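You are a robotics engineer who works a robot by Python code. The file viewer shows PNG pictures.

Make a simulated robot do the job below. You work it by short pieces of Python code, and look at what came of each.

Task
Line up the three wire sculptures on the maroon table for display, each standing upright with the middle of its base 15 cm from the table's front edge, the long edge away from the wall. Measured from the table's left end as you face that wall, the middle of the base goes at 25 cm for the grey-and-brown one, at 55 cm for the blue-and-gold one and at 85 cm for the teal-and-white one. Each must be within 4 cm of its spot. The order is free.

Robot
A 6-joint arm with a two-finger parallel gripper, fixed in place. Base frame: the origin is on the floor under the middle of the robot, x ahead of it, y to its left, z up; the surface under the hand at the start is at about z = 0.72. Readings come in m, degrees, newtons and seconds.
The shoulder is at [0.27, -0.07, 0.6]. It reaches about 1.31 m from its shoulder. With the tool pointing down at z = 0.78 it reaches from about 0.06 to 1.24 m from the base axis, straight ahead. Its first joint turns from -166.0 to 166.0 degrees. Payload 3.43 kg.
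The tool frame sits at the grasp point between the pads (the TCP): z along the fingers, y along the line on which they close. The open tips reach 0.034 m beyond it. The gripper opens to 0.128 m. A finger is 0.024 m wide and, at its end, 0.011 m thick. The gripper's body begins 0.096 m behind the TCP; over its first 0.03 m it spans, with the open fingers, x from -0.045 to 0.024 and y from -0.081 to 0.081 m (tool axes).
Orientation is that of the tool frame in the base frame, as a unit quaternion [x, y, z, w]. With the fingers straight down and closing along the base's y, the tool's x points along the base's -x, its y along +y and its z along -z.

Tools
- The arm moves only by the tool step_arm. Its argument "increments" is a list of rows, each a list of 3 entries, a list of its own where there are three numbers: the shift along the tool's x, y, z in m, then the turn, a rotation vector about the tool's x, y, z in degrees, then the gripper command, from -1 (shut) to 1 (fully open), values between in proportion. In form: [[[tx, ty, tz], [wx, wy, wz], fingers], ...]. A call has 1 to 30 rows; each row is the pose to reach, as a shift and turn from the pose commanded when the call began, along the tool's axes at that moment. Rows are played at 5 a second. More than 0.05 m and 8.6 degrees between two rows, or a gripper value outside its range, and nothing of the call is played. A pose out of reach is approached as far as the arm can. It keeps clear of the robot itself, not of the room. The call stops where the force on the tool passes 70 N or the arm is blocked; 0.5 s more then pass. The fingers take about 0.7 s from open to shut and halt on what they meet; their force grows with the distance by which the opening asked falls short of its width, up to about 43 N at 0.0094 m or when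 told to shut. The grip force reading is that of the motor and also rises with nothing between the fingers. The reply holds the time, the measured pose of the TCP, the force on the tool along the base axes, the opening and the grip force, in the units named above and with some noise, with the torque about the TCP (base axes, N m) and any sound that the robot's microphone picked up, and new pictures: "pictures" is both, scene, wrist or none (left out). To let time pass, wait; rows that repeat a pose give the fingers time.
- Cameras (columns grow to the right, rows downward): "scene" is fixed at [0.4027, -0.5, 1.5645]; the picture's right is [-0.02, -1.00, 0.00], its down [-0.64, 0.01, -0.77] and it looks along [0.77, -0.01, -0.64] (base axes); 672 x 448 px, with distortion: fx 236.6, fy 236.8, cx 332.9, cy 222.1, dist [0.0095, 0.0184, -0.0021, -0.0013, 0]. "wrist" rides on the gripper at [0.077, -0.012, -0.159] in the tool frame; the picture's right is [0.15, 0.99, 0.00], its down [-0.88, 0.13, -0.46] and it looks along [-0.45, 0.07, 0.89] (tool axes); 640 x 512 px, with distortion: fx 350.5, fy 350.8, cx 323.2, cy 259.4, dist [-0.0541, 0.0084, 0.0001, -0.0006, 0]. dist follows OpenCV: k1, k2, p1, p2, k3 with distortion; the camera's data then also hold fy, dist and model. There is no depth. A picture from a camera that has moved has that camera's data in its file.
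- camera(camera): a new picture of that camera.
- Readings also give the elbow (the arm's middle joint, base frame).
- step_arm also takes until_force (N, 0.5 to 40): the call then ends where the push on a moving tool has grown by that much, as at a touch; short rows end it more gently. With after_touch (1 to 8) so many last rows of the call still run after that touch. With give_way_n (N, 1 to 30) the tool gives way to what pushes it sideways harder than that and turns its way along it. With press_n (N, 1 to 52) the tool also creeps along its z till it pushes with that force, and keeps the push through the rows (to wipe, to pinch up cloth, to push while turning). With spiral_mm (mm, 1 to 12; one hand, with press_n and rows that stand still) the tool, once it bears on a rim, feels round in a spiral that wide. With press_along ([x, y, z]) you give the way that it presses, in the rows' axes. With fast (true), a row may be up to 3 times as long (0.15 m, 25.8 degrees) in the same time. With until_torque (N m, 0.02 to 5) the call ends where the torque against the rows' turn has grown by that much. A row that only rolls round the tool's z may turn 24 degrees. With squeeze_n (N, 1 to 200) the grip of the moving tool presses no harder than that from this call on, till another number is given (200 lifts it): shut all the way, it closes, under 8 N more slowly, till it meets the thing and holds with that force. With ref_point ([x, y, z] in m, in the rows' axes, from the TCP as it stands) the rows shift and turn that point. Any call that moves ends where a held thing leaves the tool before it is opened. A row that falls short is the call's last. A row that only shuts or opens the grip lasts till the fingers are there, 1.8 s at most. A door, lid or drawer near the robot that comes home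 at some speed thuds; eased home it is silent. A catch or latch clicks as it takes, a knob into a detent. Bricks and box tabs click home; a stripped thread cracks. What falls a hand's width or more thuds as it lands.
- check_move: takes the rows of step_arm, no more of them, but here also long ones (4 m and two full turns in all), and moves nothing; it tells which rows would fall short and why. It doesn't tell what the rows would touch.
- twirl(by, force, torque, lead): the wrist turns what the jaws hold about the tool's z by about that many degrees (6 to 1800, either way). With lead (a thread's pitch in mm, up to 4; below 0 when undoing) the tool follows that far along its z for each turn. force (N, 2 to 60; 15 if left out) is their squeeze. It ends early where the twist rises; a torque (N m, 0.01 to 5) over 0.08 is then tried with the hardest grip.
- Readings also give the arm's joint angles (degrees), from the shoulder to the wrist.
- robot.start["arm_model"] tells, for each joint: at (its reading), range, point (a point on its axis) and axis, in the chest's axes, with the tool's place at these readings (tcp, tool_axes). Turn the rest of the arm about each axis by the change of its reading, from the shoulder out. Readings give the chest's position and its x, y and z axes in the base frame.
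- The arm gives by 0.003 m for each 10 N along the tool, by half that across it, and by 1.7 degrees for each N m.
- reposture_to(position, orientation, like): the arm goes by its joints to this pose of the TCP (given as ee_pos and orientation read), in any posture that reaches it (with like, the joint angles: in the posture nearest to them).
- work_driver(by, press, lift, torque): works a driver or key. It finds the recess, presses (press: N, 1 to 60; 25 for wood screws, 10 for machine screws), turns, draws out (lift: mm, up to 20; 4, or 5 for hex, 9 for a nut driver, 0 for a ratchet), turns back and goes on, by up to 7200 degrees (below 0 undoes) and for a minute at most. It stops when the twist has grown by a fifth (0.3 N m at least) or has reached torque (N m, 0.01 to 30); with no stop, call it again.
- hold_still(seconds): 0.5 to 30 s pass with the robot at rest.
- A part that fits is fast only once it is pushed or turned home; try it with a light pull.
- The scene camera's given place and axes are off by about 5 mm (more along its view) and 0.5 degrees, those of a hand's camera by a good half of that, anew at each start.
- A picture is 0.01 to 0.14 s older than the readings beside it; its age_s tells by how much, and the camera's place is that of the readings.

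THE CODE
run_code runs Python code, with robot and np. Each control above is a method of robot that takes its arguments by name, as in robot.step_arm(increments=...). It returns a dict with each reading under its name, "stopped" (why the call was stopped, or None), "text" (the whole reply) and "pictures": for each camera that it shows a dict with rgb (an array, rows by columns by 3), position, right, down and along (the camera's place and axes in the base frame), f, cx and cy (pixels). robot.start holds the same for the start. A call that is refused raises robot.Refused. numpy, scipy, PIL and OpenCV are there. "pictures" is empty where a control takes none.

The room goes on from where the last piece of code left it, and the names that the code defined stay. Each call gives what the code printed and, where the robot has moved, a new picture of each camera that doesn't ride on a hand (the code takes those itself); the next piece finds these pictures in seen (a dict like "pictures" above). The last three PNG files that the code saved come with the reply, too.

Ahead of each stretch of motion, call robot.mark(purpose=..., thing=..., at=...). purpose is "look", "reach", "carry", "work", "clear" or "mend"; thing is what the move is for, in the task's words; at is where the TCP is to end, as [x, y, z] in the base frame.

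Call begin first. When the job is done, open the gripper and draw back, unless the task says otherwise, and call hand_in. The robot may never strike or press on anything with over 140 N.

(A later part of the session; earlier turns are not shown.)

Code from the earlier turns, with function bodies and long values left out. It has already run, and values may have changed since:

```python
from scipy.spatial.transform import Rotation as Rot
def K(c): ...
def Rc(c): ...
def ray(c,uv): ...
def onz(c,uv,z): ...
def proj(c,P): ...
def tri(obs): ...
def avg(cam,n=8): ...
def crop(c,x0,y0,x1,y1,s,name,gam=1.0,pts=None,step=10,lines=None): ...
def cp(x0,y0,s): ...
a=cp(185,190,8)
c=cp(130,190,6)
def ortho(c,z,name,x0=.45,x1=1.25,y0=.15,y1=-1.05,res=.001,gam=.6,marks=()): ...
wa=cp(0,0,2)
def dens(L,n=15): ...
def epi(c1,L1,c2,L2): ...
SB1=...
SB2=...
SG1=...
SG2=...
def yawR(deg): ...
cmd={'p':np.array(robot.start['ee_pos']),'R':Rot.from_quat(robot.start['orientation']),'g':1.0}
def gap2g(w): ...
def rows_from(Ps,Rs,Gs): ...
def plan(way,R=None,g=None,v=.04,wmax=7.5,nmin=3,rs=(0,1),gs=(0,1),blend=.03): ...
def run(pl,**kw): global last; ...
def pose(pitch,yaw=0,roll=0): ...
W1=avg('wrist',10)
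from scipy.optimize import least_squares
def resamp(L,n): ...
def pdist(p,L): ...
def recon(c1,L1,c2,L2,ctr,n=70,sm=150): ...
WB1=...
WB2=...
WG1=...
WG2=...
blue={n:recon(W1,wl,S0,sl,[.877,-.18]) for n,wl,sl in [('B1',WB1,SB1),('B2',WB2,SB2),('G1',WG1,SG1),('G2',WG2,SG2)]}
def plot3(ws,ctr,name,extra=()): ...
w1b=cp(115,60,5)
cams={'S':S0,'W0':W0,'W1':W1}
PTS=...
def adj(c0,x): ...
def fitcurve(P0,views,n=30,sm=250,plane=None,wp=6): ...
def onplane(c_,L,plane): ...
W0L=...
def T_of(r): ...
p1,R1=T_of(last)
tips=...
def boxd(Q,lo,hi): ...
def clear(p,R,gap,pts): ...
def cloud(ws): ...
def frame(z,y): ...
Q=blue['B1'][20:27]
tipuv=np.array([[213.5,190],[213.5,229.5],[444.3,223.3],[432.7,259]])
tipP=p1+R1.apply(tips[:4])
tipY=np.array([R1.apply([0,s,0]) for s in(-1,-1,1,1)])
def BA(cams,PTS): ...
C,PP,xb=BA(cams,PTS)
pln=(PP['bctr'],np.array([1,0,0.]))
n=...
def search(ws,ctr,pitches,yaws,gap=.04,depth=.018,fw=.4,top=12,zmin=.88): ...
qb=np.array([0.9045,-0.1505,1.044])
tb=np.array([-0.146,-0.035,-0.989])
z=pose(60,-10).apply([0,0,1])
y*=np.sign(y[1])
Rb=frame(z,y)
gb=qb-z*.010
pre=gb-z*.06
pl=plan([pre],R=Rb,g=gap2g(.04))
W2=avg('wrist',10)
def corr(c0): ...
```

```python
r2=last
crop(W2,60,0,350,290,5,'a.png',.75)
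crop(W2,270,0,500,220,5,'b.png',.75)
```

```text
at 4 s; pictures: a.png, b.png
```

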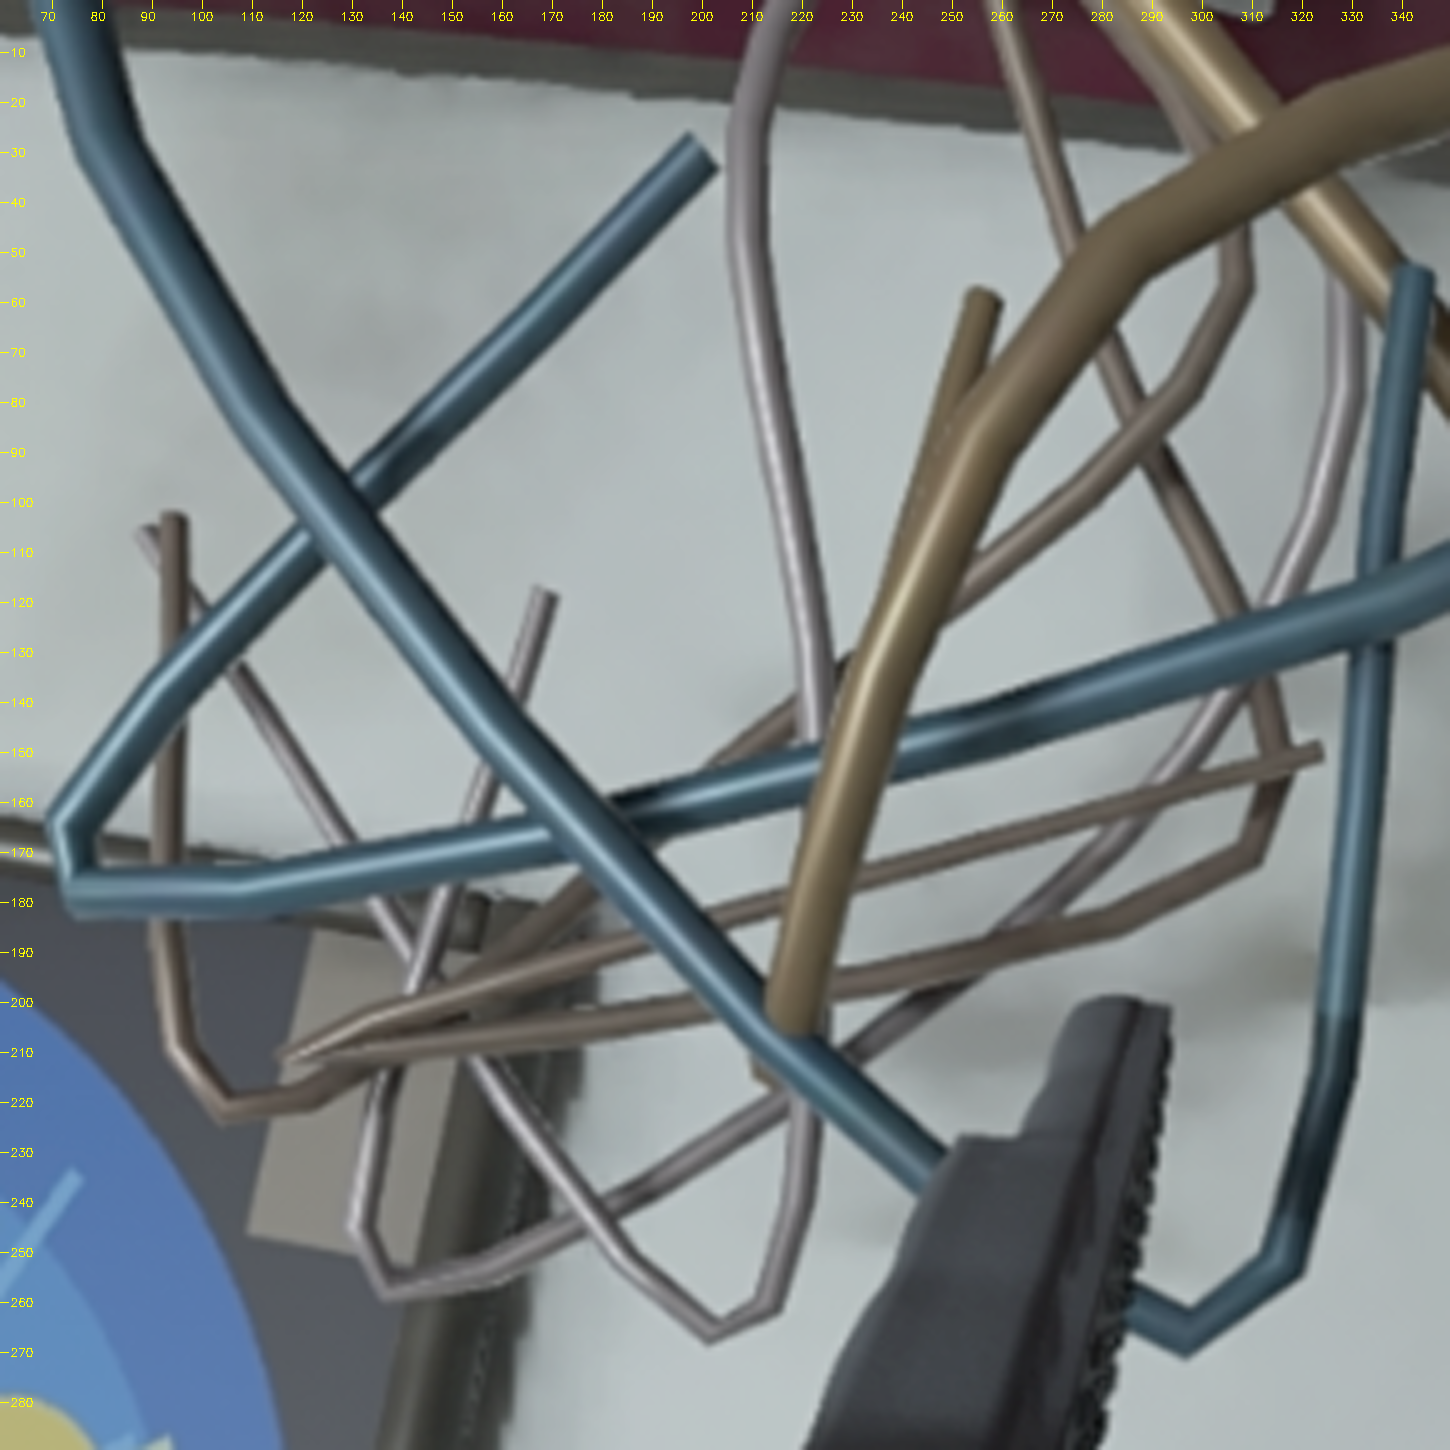

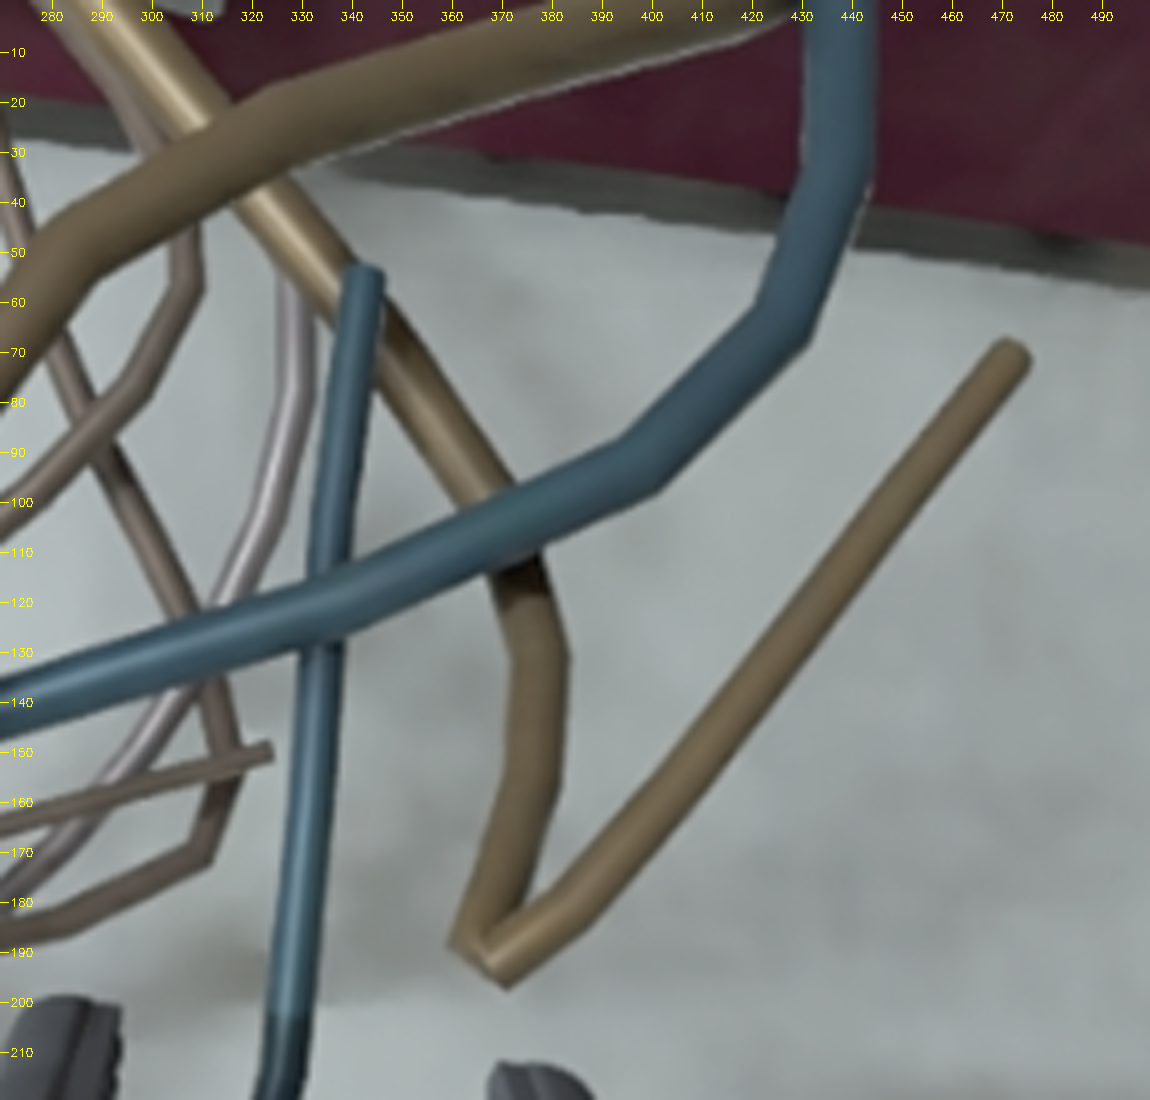

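```python
w2=cp(60,0,5);w2b=cp(270,0,5);cams['W2']=W2
for k,uv in {'B1e':w2(1413,270),'B2e':w2(703,152),'G1e':w2b(1015,350),'G2e':w2(983,293),'B1a':w2(1186,1337),'B1b':w2(1285,1260),'B2a':w2(80,898),'B2b':w2(68,825),'ge1':w2(1321,751),'ge2':w2(173,513),'ge3':w2(145,528),'ga':w2(712,1333),'gb':w2(770,1303)}.items(): PTS[k]['W2']=uv
PTS['ge4']={'S':a(830,405),'W2':w2(546,591)}
C,PP,xb=BA(cams,PTS)
print({k:v.round(3).tolist() for k,v in PP.items()})
pln=(PP['bctr'],np.array([1,0,0.]))
W2L={'B1':[w2(*p) for p in [(75,10),(108,150),(265,420),(500,740),(770,1025),(930,1175),(1186,1337),(1285,1260),(1335,1070),(1365,720),(1385,500),(1413,270)]],
'B2':[w2b(*p) for p in [(840,10),(838,170),(783,325),(635,465),(330,603)]]+[w2(*p) for p in [(985,728),(610,820),(245,892),(80,898),(68,825),(165,698),(380,470),(703,152)]],
'G1':[w2b(*p) for p in [(100,10),(260,200),(400,370),(490,510),(540,655),(533,790),(477,935),(505,968),(580,905),(700,760),(1015,350)]],
'G2':[w2b(*p) for p in [(700,10),(500,65),(285,125)]]+[w2(*p) for p in [(1120,250),(975,440),(870,690),(815,910),(790,1030),(768,1075),(850,730),(915,510),(983,293)]]}
for n,wl,sl in [('B1',WB1,SB1),('B2',WB2,SB2),('G1',WG1,SG1),('G2',WG2,SG2)]:
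    blue[n]=fitcurve(blue[n],[(C['W1'],wl,1),(C['S'],sl,1),(C['W0'],[c(*p) for p in W0L[n]],0),(C['W2'],W2L[n],0)],plane=pln)
print(blue['B1'][18:])
GS={'Y1':[(803,672),(806,620),(795,560),(765,480),(725,380),(685,280),(650,200),(630,150),(625,112),(645,95),(690,120),(760,170),(830,230),(950,325),(1042,408)],
'Y2':[(803,672),(700,632),(610,597),(550,560),(527,520),(520,460),(535,385),(575,300),(640,215),(720,140),(790,100),(830,92),(845,130),(850,200),(838,300),(830,405)],
'N1':[(803,672),(700,615),(625,570),(598,530),(605,480),(640,435),(730,355),(790,285),(830,230),(860,205),(885,208),(915,245),(960,330),(1010,422)],
'N2':[(803,672),(740,575),(690,505),(630,445),(560,395),(510,350),(495,315),(540,285),(640,260),(740,245),(830,238),(840,240),(780,265),(690,295),(560,335),(465,370)]}
GW1={'Y1':[(675,262),(610,325),(570,375),(558,430),(568,550),(582,700),(588,850),(582,1000),(573,1120),(548,1212),(500,1236),(425,1180),(335,1060)],
'Y2':[(675,262),(780,345),(870,410),(925,460),(962,525),(968,600),(950,680),(905,775),(830,870),(740,950),(600,1045),(420,1140),(300,1197),(235,1205)],
'N1':[(675,265),(780,365),(850,445),(880,500)],
'N2':[(675,265),(720,400),(765,540),(810,625),(860,700),(915,790),(927,845),(910,900),(820,935),(600,967),(395,980)]}
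GW2={'Y1':[(785,10),(750,120),(748,260),(780,460),(818,700),(820,900),(803,1160),(770,1303),(712,1333),(625,1260),(480,1070),(340,840),(145,528)],
'Y2':[(1345,290),(1345,400),(1320,530),(1230,700),(1120,835),(960,980),(780,1105),(580,1225),(490,1268),(388,1288),(360,1235),(378,1090),(440,900),(546,591)],
'N1':[(1130,40),(1205,145),(1235,230),(1238,285),(1185,392),(1080,500),(960,595),(800,705),(560,895),(420,1020),(315,1102),(225,1112),(178,1050),(163,900),(173,513)],
'N2':[(1008,10),(1065,210),(1130,390),(1240,610),(1275,730),(1275,770),(1250,853),(1120,922),(850,983),(500,1037),(283,1055),(370,1018),(640,940),(1000,835),(1321,751)]}
plg=(PP['gctr'],np.array([.985,-.17,0]));grey={}
for n in GS:
    sl=[a(*p) for p in GS[n]]
    grey[n]=fitcurve(onplane(C['S'],sl,plg),[(C['S'],sl,1),(C['W1'],[w1b(*p) for p in GW1[n]],0),(C['W2'],[w2(*p) for p in GW2[n]],0)],plane=plg)
plot3(blue,PP['bctr'][:2],'a.png');plot3(grey,PP['gctr'][:2],'b.png')
```

```text
[[ -1.553  -2.522  -1.049  -2.661   0.701   6.768]
 [  2.384   3.706 -12.92    2.28    0.212  -6.316]
 [ -0.128   0.322   0.068  -0.174   0.143  -0.468]
 [ -0.318  -0.979   0.17    0.381  -0.349   0.835]
 [  0.318   0.293  -0.016  -0.238   0.203  -0.28 ]] 0.001169315257318018 tip res [ 0.366 -0.563 -0.064  0.252 -0.066 -0.602 -0.372  0.718] rms px 0.24136345384135802
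{'bctr': [0.881, -0.184, 0.741], 'bFL': [0.842, -0.098, 0.742], 'bFR': [0.834, -0.266, 0.732], 'bBR': [0.92, -0.272, 0.735], 'bBL': [0.93, -0.104, 0.743], 'gctr': [1.042, -0.311, 0.742], 'gFL': [1.014, -0.221, 0.737], 'gBR': [1.069, -0.405, 0.736], 'gFR': [0.987, -0.388, 0.73], 'B1e': [0.887, -0.158, 0.95], 'B2e': [0.878, -0.25, 0.952], 'G1e': [0.883, -0.076, 0.951], 'G2e': [0.903, -0.22, 0.95], 'B1a': [0.903, -0.163, 1.089], 'B1b': [0.903, -0.152, 1.077], 'B2a': [0.896, -0.327, 1.057], 'B2b': [0.894, -0.33, 1.047], 'ge1': [1.057, -0.181, 0.952], 'ge2': [1.016, -0.435, 0.95], 'ge3': [1.026, -0.45, 0.95], 'ga': [1.056, -0.292, 1.105], 'gb': [1.059, -0.282, 1.096], 'tc': [0.54, 0.037, 0.73], 'ge4': [1.029, -0.353, 0.952]}
[np.float64(0.27), np.float64(0.31), np.float64(0.23), np.float64(0.35)]
[np.float64(0.36), np.float64(0.41), np.float64(0.45), np.float64(0.45)]
[np.float64(0.51), np.float64(0.61), np.float64(0.51), np.float64(0.75)]
[np.float64(0.36), np.float64(0.4), np.float64(0.53), np.float64(0.65)]
[[ 0.885 -0.232  1.052]
 [ 0.892 -0.214  1.066]
 [ 0.897 -0.196  1.076]
 [ 0.901 -0.181  1.082]
 [ 0.903 -0.164  1.089]
 [ 0.903 -0.153  1.078]
 [ 0.902 -0.151  1.064]
 [ 0.9   -0.151  1.047]
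 [ 0.897 -0.152  1.028]
 [ 0.894 -0.154  1.007]
 [ 0.89  -0.156  0.981]
 [ 0.887 -0.158  0.95 ]]
[np.float64(0.17), np.float64(0.29), np.float64(0.32)]
[np.float64(0.22), np.float64(0.29), np.float64(0.21)]
[np.float64(0.21), np.float64(0.2), np.float64(0.31)]
[np.float64(0.16), np.float64(0.28), np.float64(0.96)]
at 4 s; pictures: a.png, b.png
```

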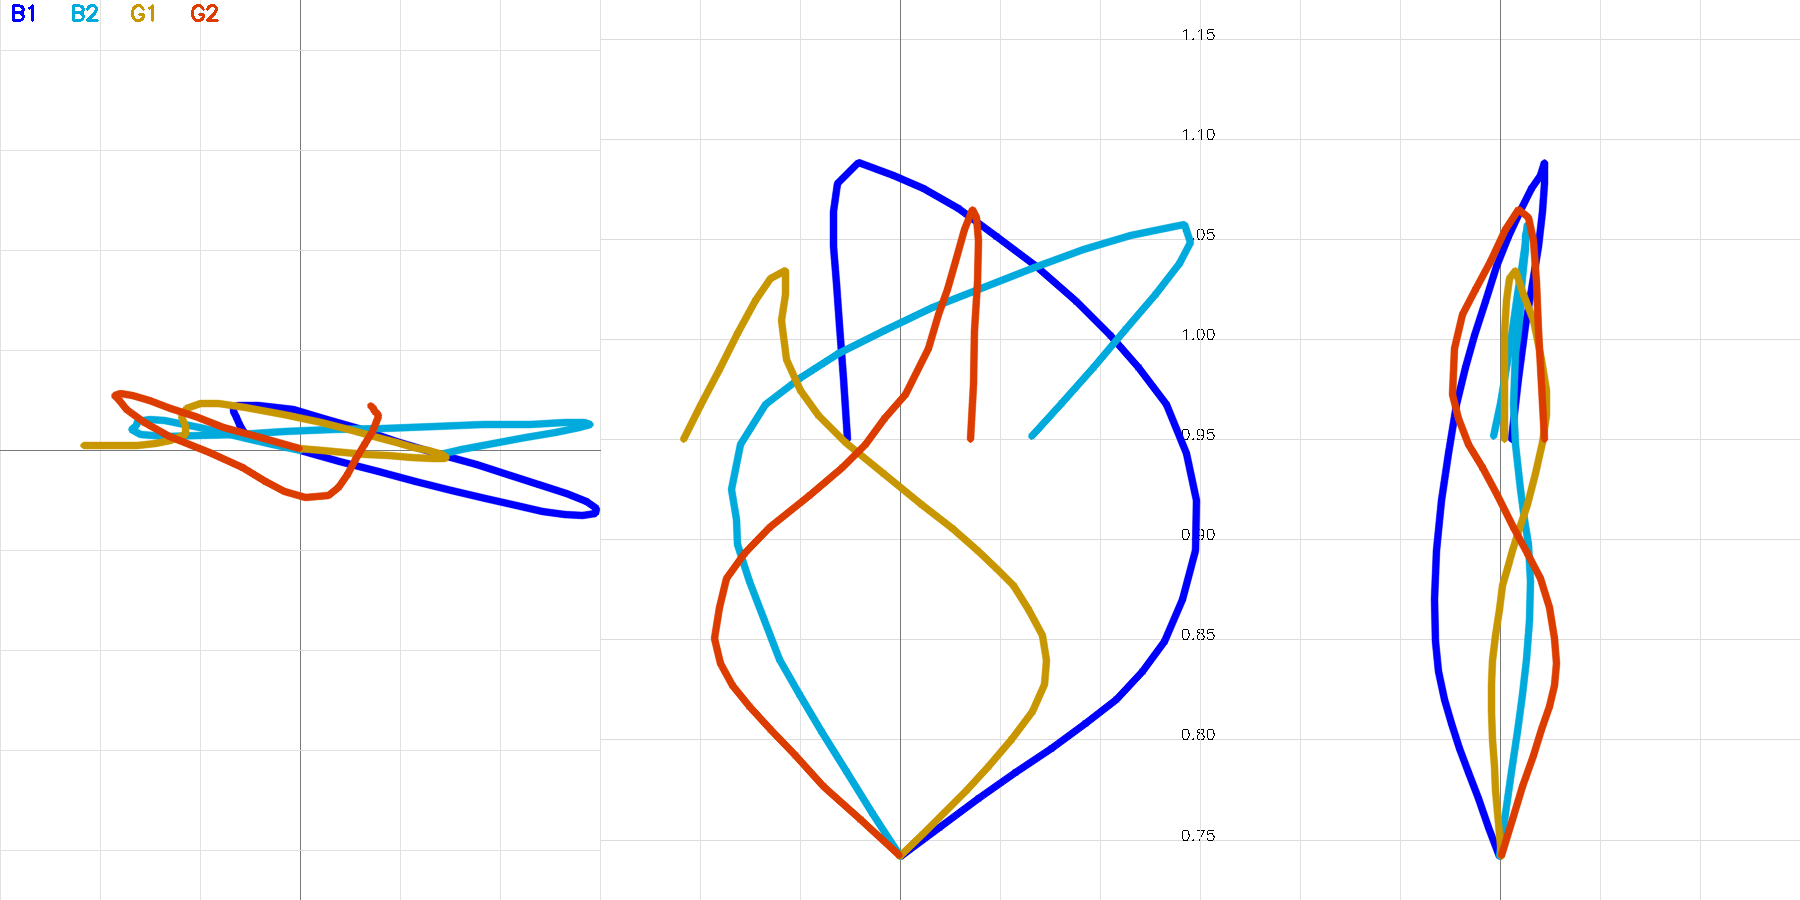

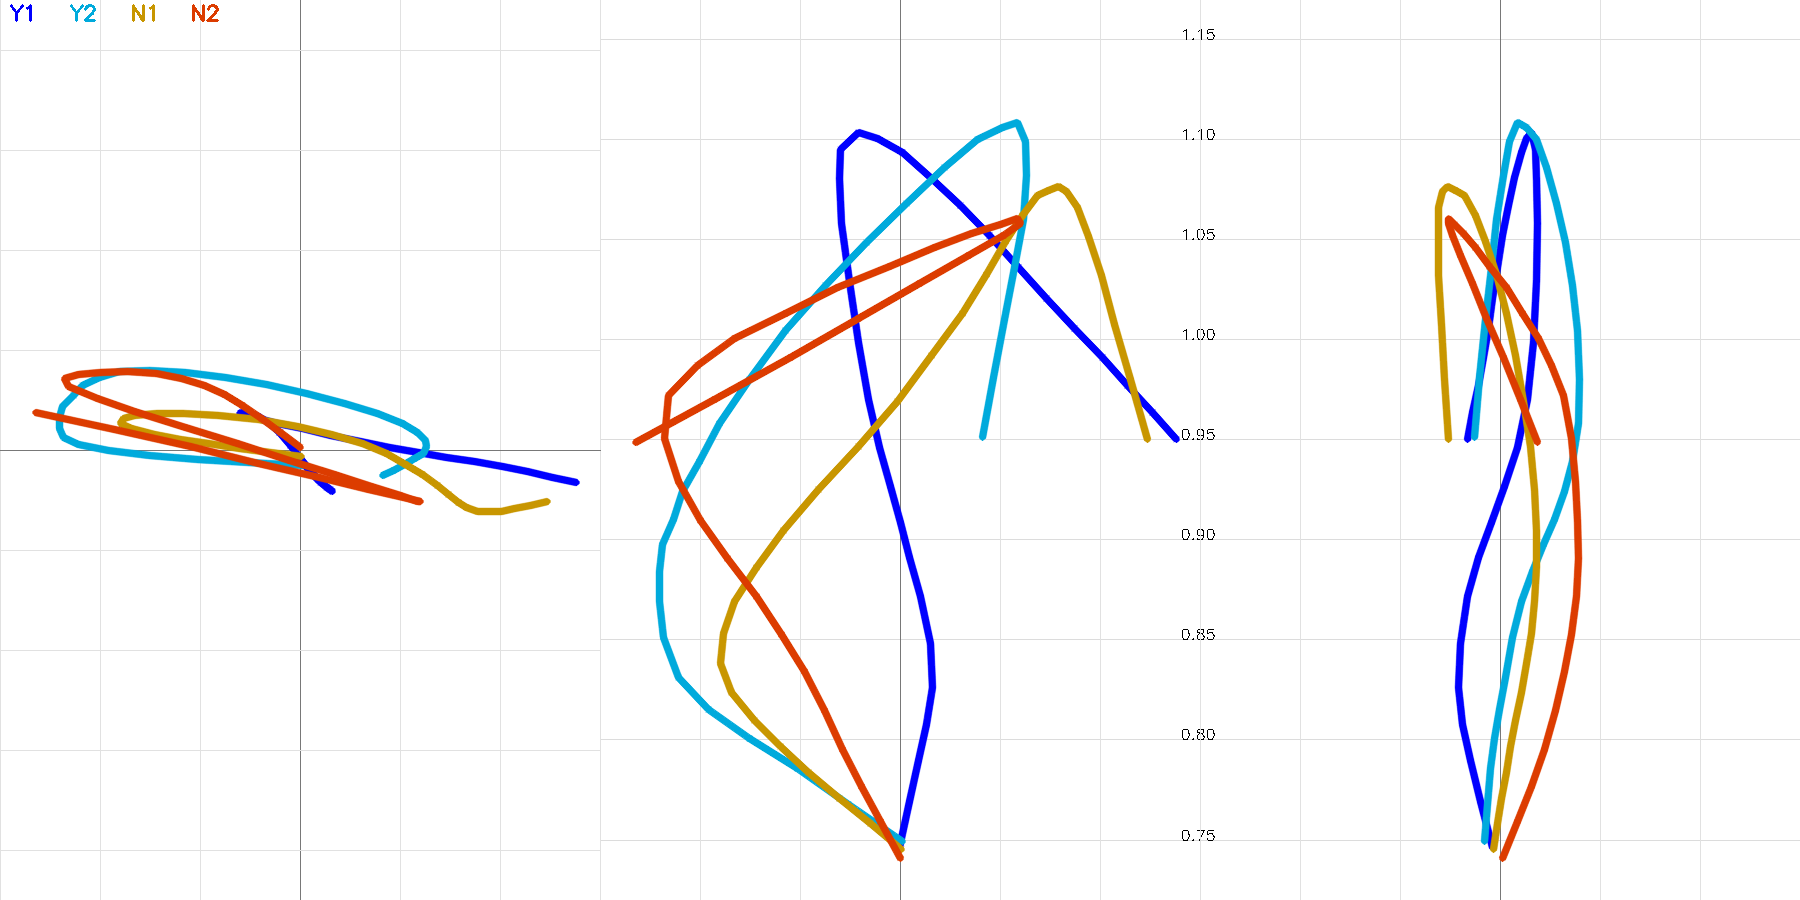

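```python
qb=np.array([0.901,-0.1513,1.055]);tb=np.array([-0.13,-0.01,-0.99])
z=pose(62,-10).apply([0,0,1]);y=np.cross(tb,z);y*=np.sign(y[1]);Rb=frame(z,y)
gb=qb-z*.014
pl=plan([gb-z*.03,gb],R=Rb,g=gap2g(.03),v=.016)
cl=np.array([clear(p,R,.032,cloud(blue)) for p,R,g in zip(*pl)]);print(cl[:,0],gb)
assert cl.min()>.005
robot.mark(purpose='reach',thing='blue-and-gold wire sculpture',at=gb.tolist())
r=run(pl)
W3=avg('wrist',4)
crop(W3,0,0,640,400,2,'a.png',.7,step=20,lines=[proj(corr(W3),P[P[:,2]>.93]) for P in blue.values()],pts=proj(corr(W3),[qb]))
```

```text
[0.016 0.009 0.009 0.009 0.007] [ 0.889 -0.149  1.062]
5 rows; stopped: None
time_s: 6.0
ee_pos: [0.8884, -0.1485, 1.0639]
orientation: [0.059, 0.854, -0.054, 0.514]
contact_force: [-1.2, -0.4, -0.6]
moment: [-0.04, -0.05, 0.03]
finger_gap: 0.0302
gripper_force: 0.1
joint angles: [5.6, -13.5, 0.0, 107.0, -9.3, 24.6, 8.4]
elbow: [0.178, -0.0623, 1.165]
joints allow a turn about the tool's z of: [160.0, -180.0]
at 6 s; pictures: scene, a.png
```

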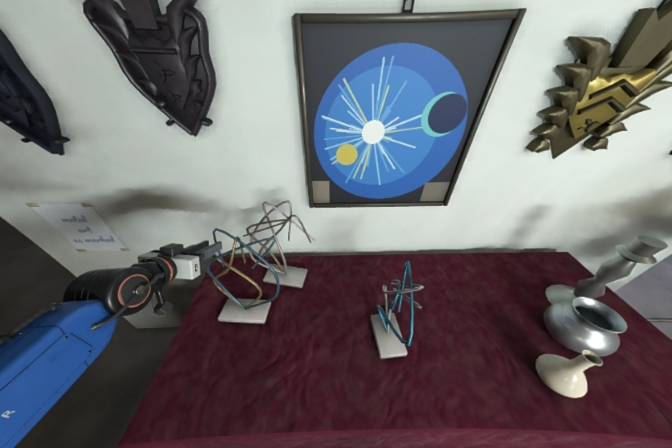

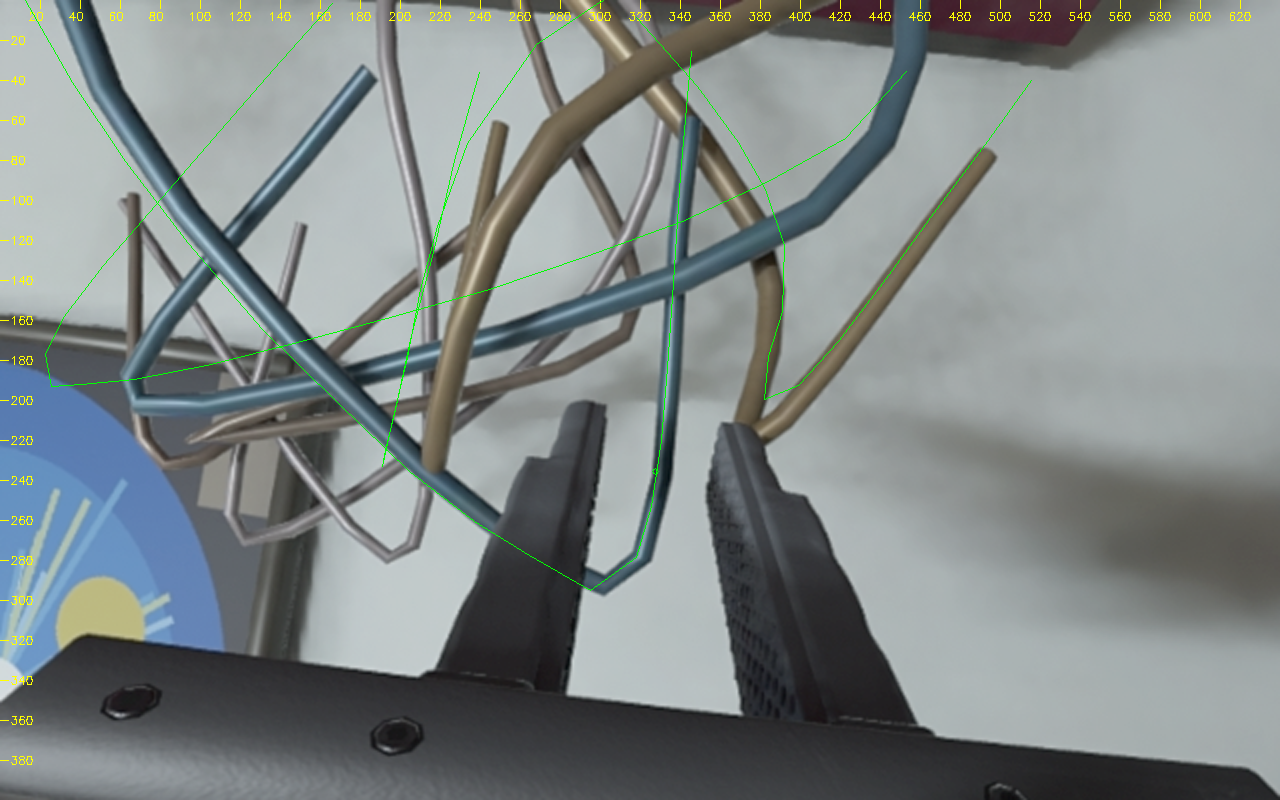

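```python
r3=last;S3=avg('scene',10);W3=avg('wrist',8)
crop(S3,165,190,325,335,8,'a.png',.8)
crop(W3,200,100,440,360,5,'b.png',.7)
obs={'B1e':wa(690,117),'B2e':wa(370,71),'G1e':wa(989,152),'G2e':wa(501,123),'B1a':wa(603,588),'B1b':wa(645,556),'B2a':wa(141,407),'B2b':wa(130,373)}
c3=corr(W3);o=PP['bctr']
def mv(x,P): return Rot.from_rotvec(x[:3]).apply(np.array(P)-o)+o+x[3:]
s=least_squares(lambda x:np.r_[(proj(c3,mv(x,[PP[k] for k in obs]))-np.array(list(obs.values()))).ravel(),x[3:]*100],np.zeros(6))
print(np.degrees(s.x[:3]),s.x[3:],s.fun)
p3,R3=T_of(r3);Ri=Rot.from_rotvec(s.x[:3]).inv()
fing=[]
for sy in(-1,1):
    F=p3+R3.apply([[-.012,sy*.015,-.03],[-.012,sy*.015,.034],[.012,sy*.015,.034],[.012,sy*.026,.034],[-.012,sy*.026,.034],[-.012,sy*.015,.034],[.012,sy*.015,.034],[.012,sy*.015,-.03]])
    F=Ri.apply(F-o-s.x[3:])+o;fing.append(F);print(F[1:5])
plot3(blue,o[:2],'c.png',extra=fing)
```

```text
[0.751 5.354 0.354] [0.003 0.002 0.005] [ 0.506 -0.211  0.225  1.097  0.633  0.059 -0.144 -0.375 -0.151 -0.75  -0.754 -0.452 -0.813 -0.474  0.296  1.005  0.291  0.246  0.484]
[[ 0.889 -0.168  1.056]
 [ 0.88  -0.167  1.034]
 [ 0.878 -0.177  1.034]
 [ 0.887 -0.178  1.057]]
[[ 0.894 -0.138  1.055]
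 [ 0.885 -0.137  1.033]
 [ 0.887 -0.126  1.033]
 [ 0.896 -0.127  1.055]]
at 6 s; pictures: a.png, b.png, c.png
```

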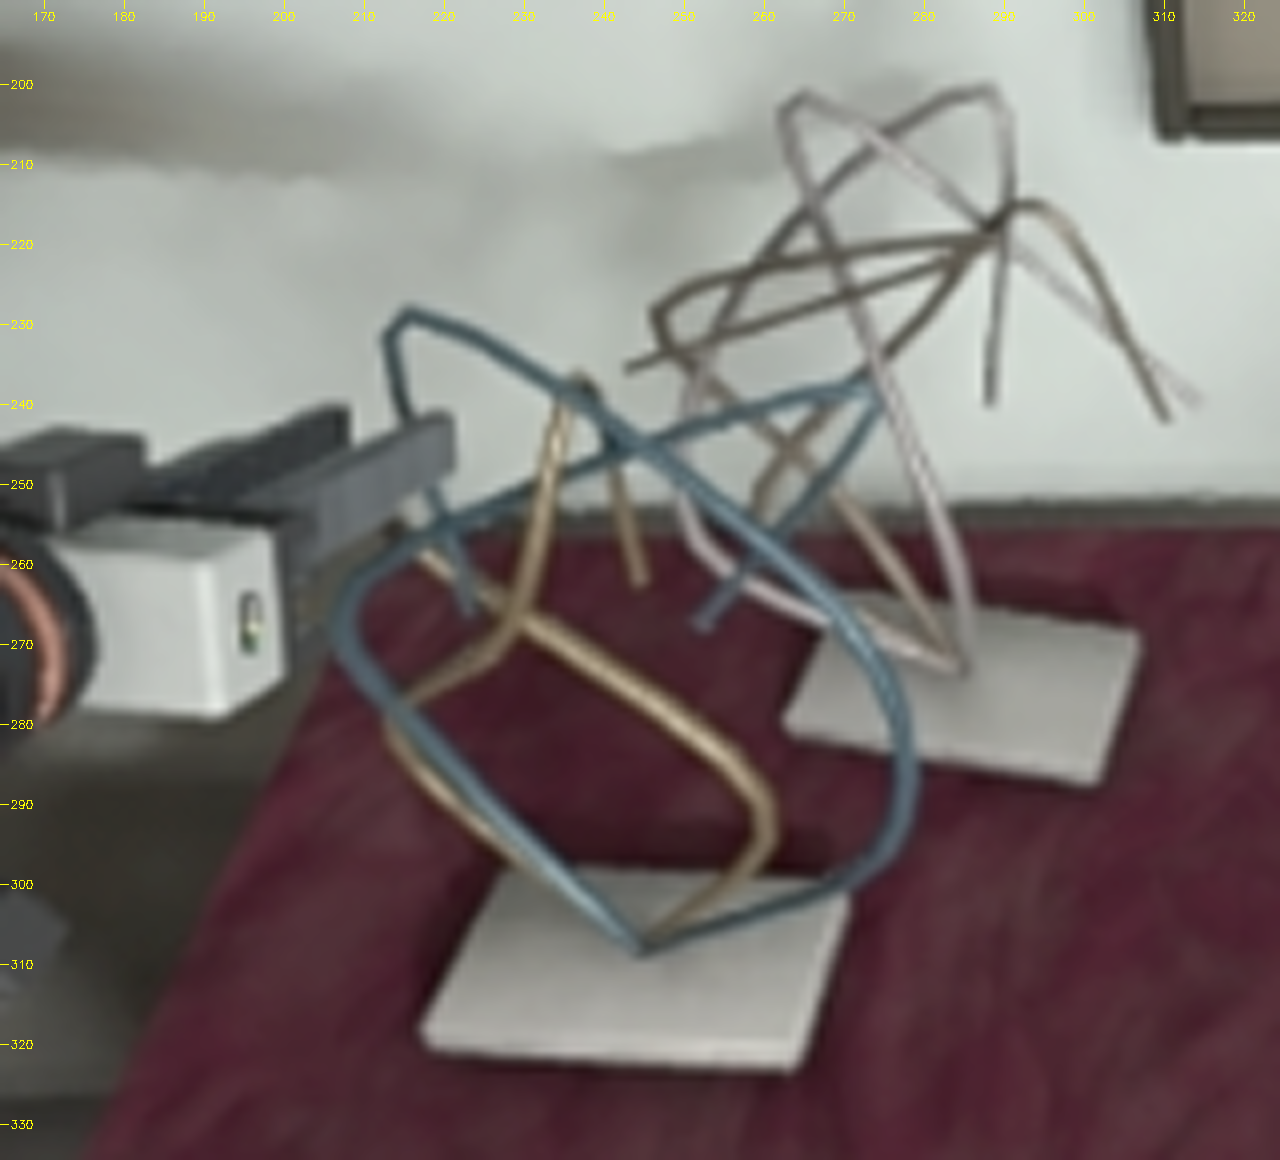

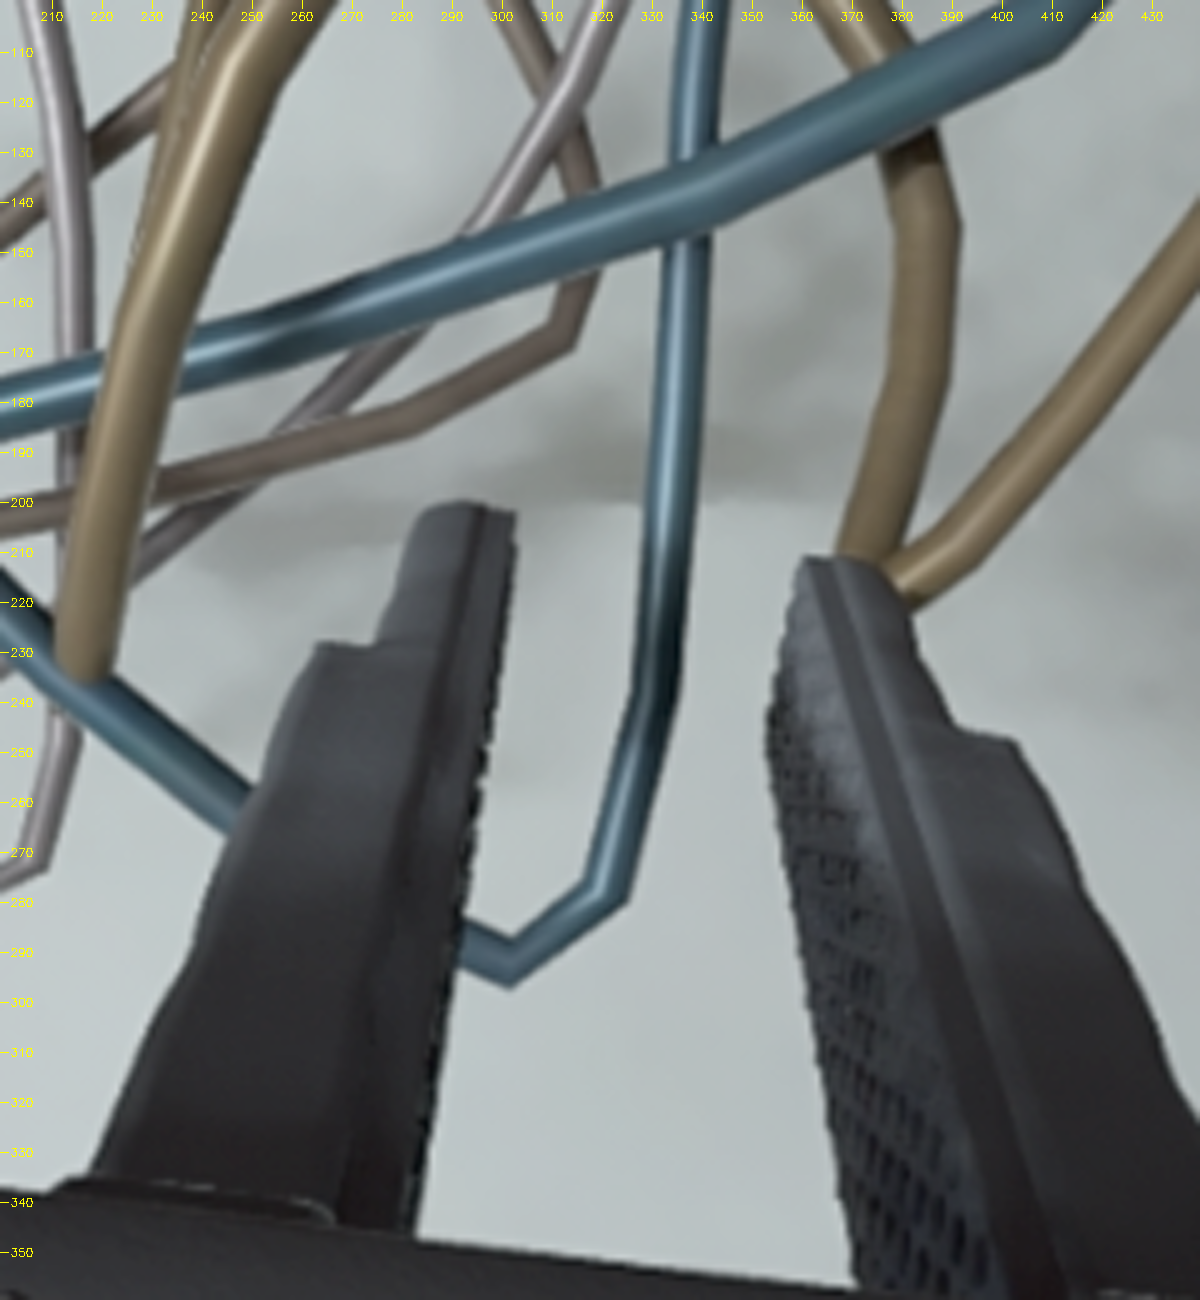

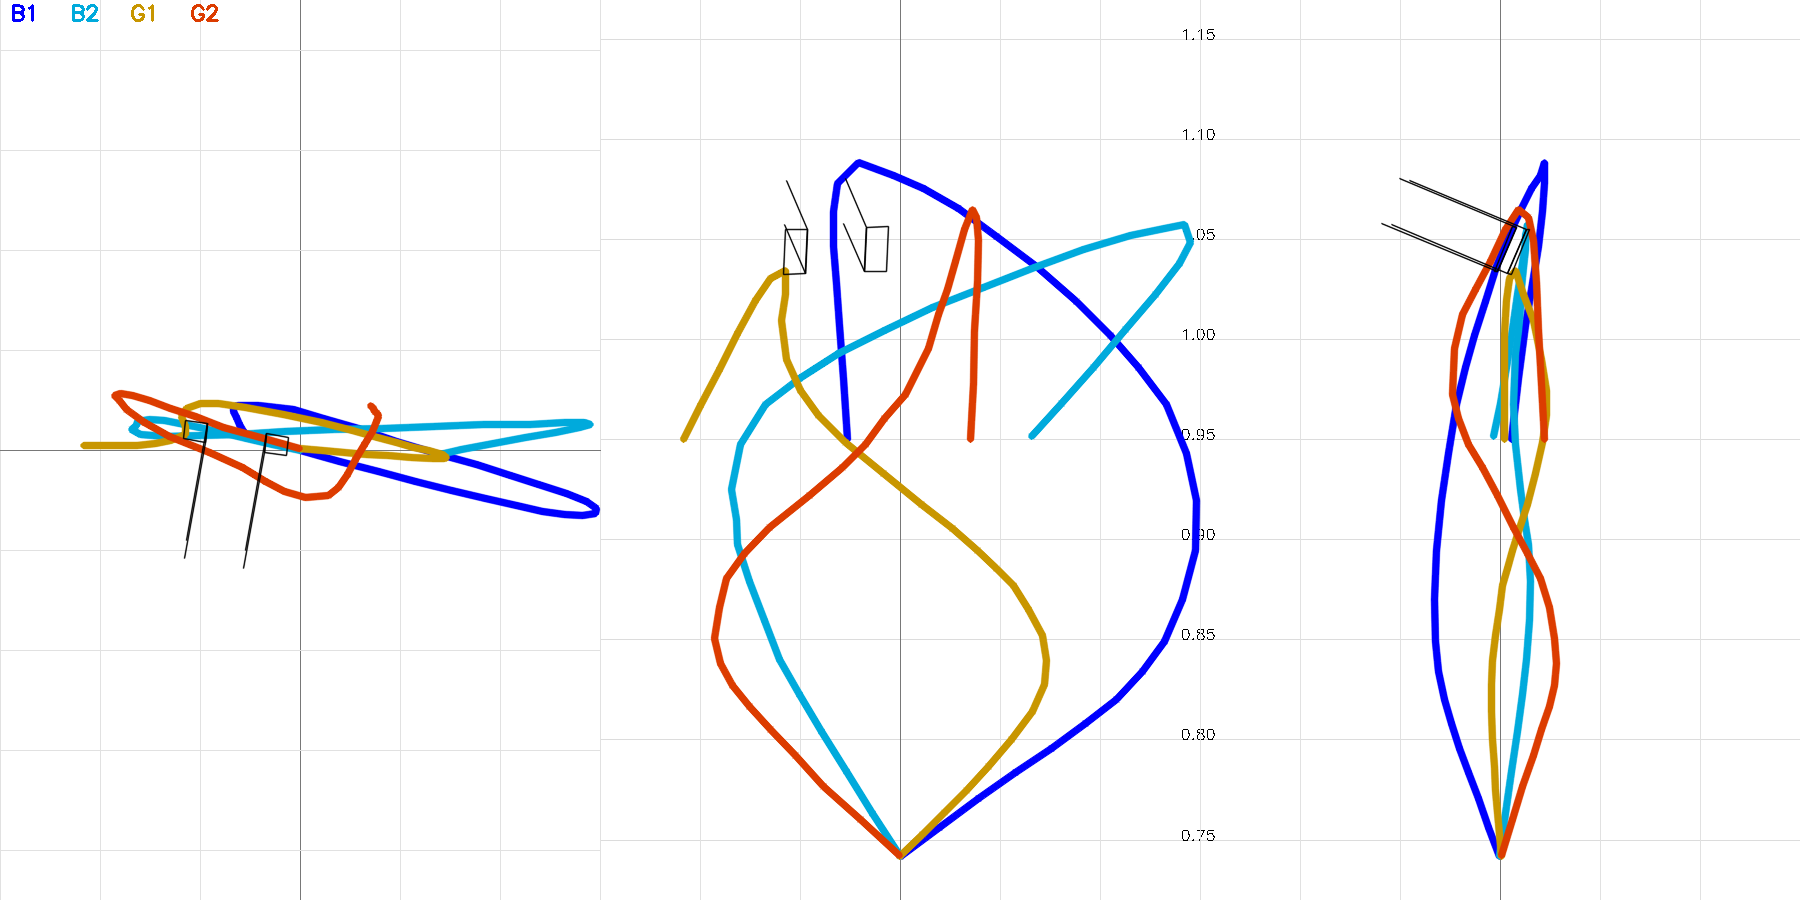

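```python
tgt=cmd['p']+Rb.apply([-0.008,0,-0.018])
robot.mark(purpose='mend',thing='blue-and-gold wire sculpture',at=tgt.tolist())
r4=run(plan([tgt],v=.007))
W4=avg('wrist',8);S4=avg('scene',6)
crop(W4,0,0,640,400,2,'a.png',.7,step=20,lines=[proj(corr(W4),P[P[:,2]>.93]) for P in blue.values()])
crop(W4,200,100,440,360,5,'b.png',.7)
```

```text
5 rows; stopped: None
time_s: 7.4
ee_pos: [0.8763, -0.1454, 1.0787]
orientation: [0.059, 0.854, -0.053, 0.514]
contact_force: [-0.6, 0.5, 0.1]
moment: [0.02, 0.03, 0.0]
finger_gap: 0.0302
gripper_force: 0.2
joint angles: [5.4, -14.6, 0.0, 106.0, -9.0, 26.7, 8.1]
elbow: [0.1717, -0.0601, 1.1636]
joints allow a turn about the tool's z of: [160.0, -180.0]
at 7 s; pictures: scene, a.png, b.png
```

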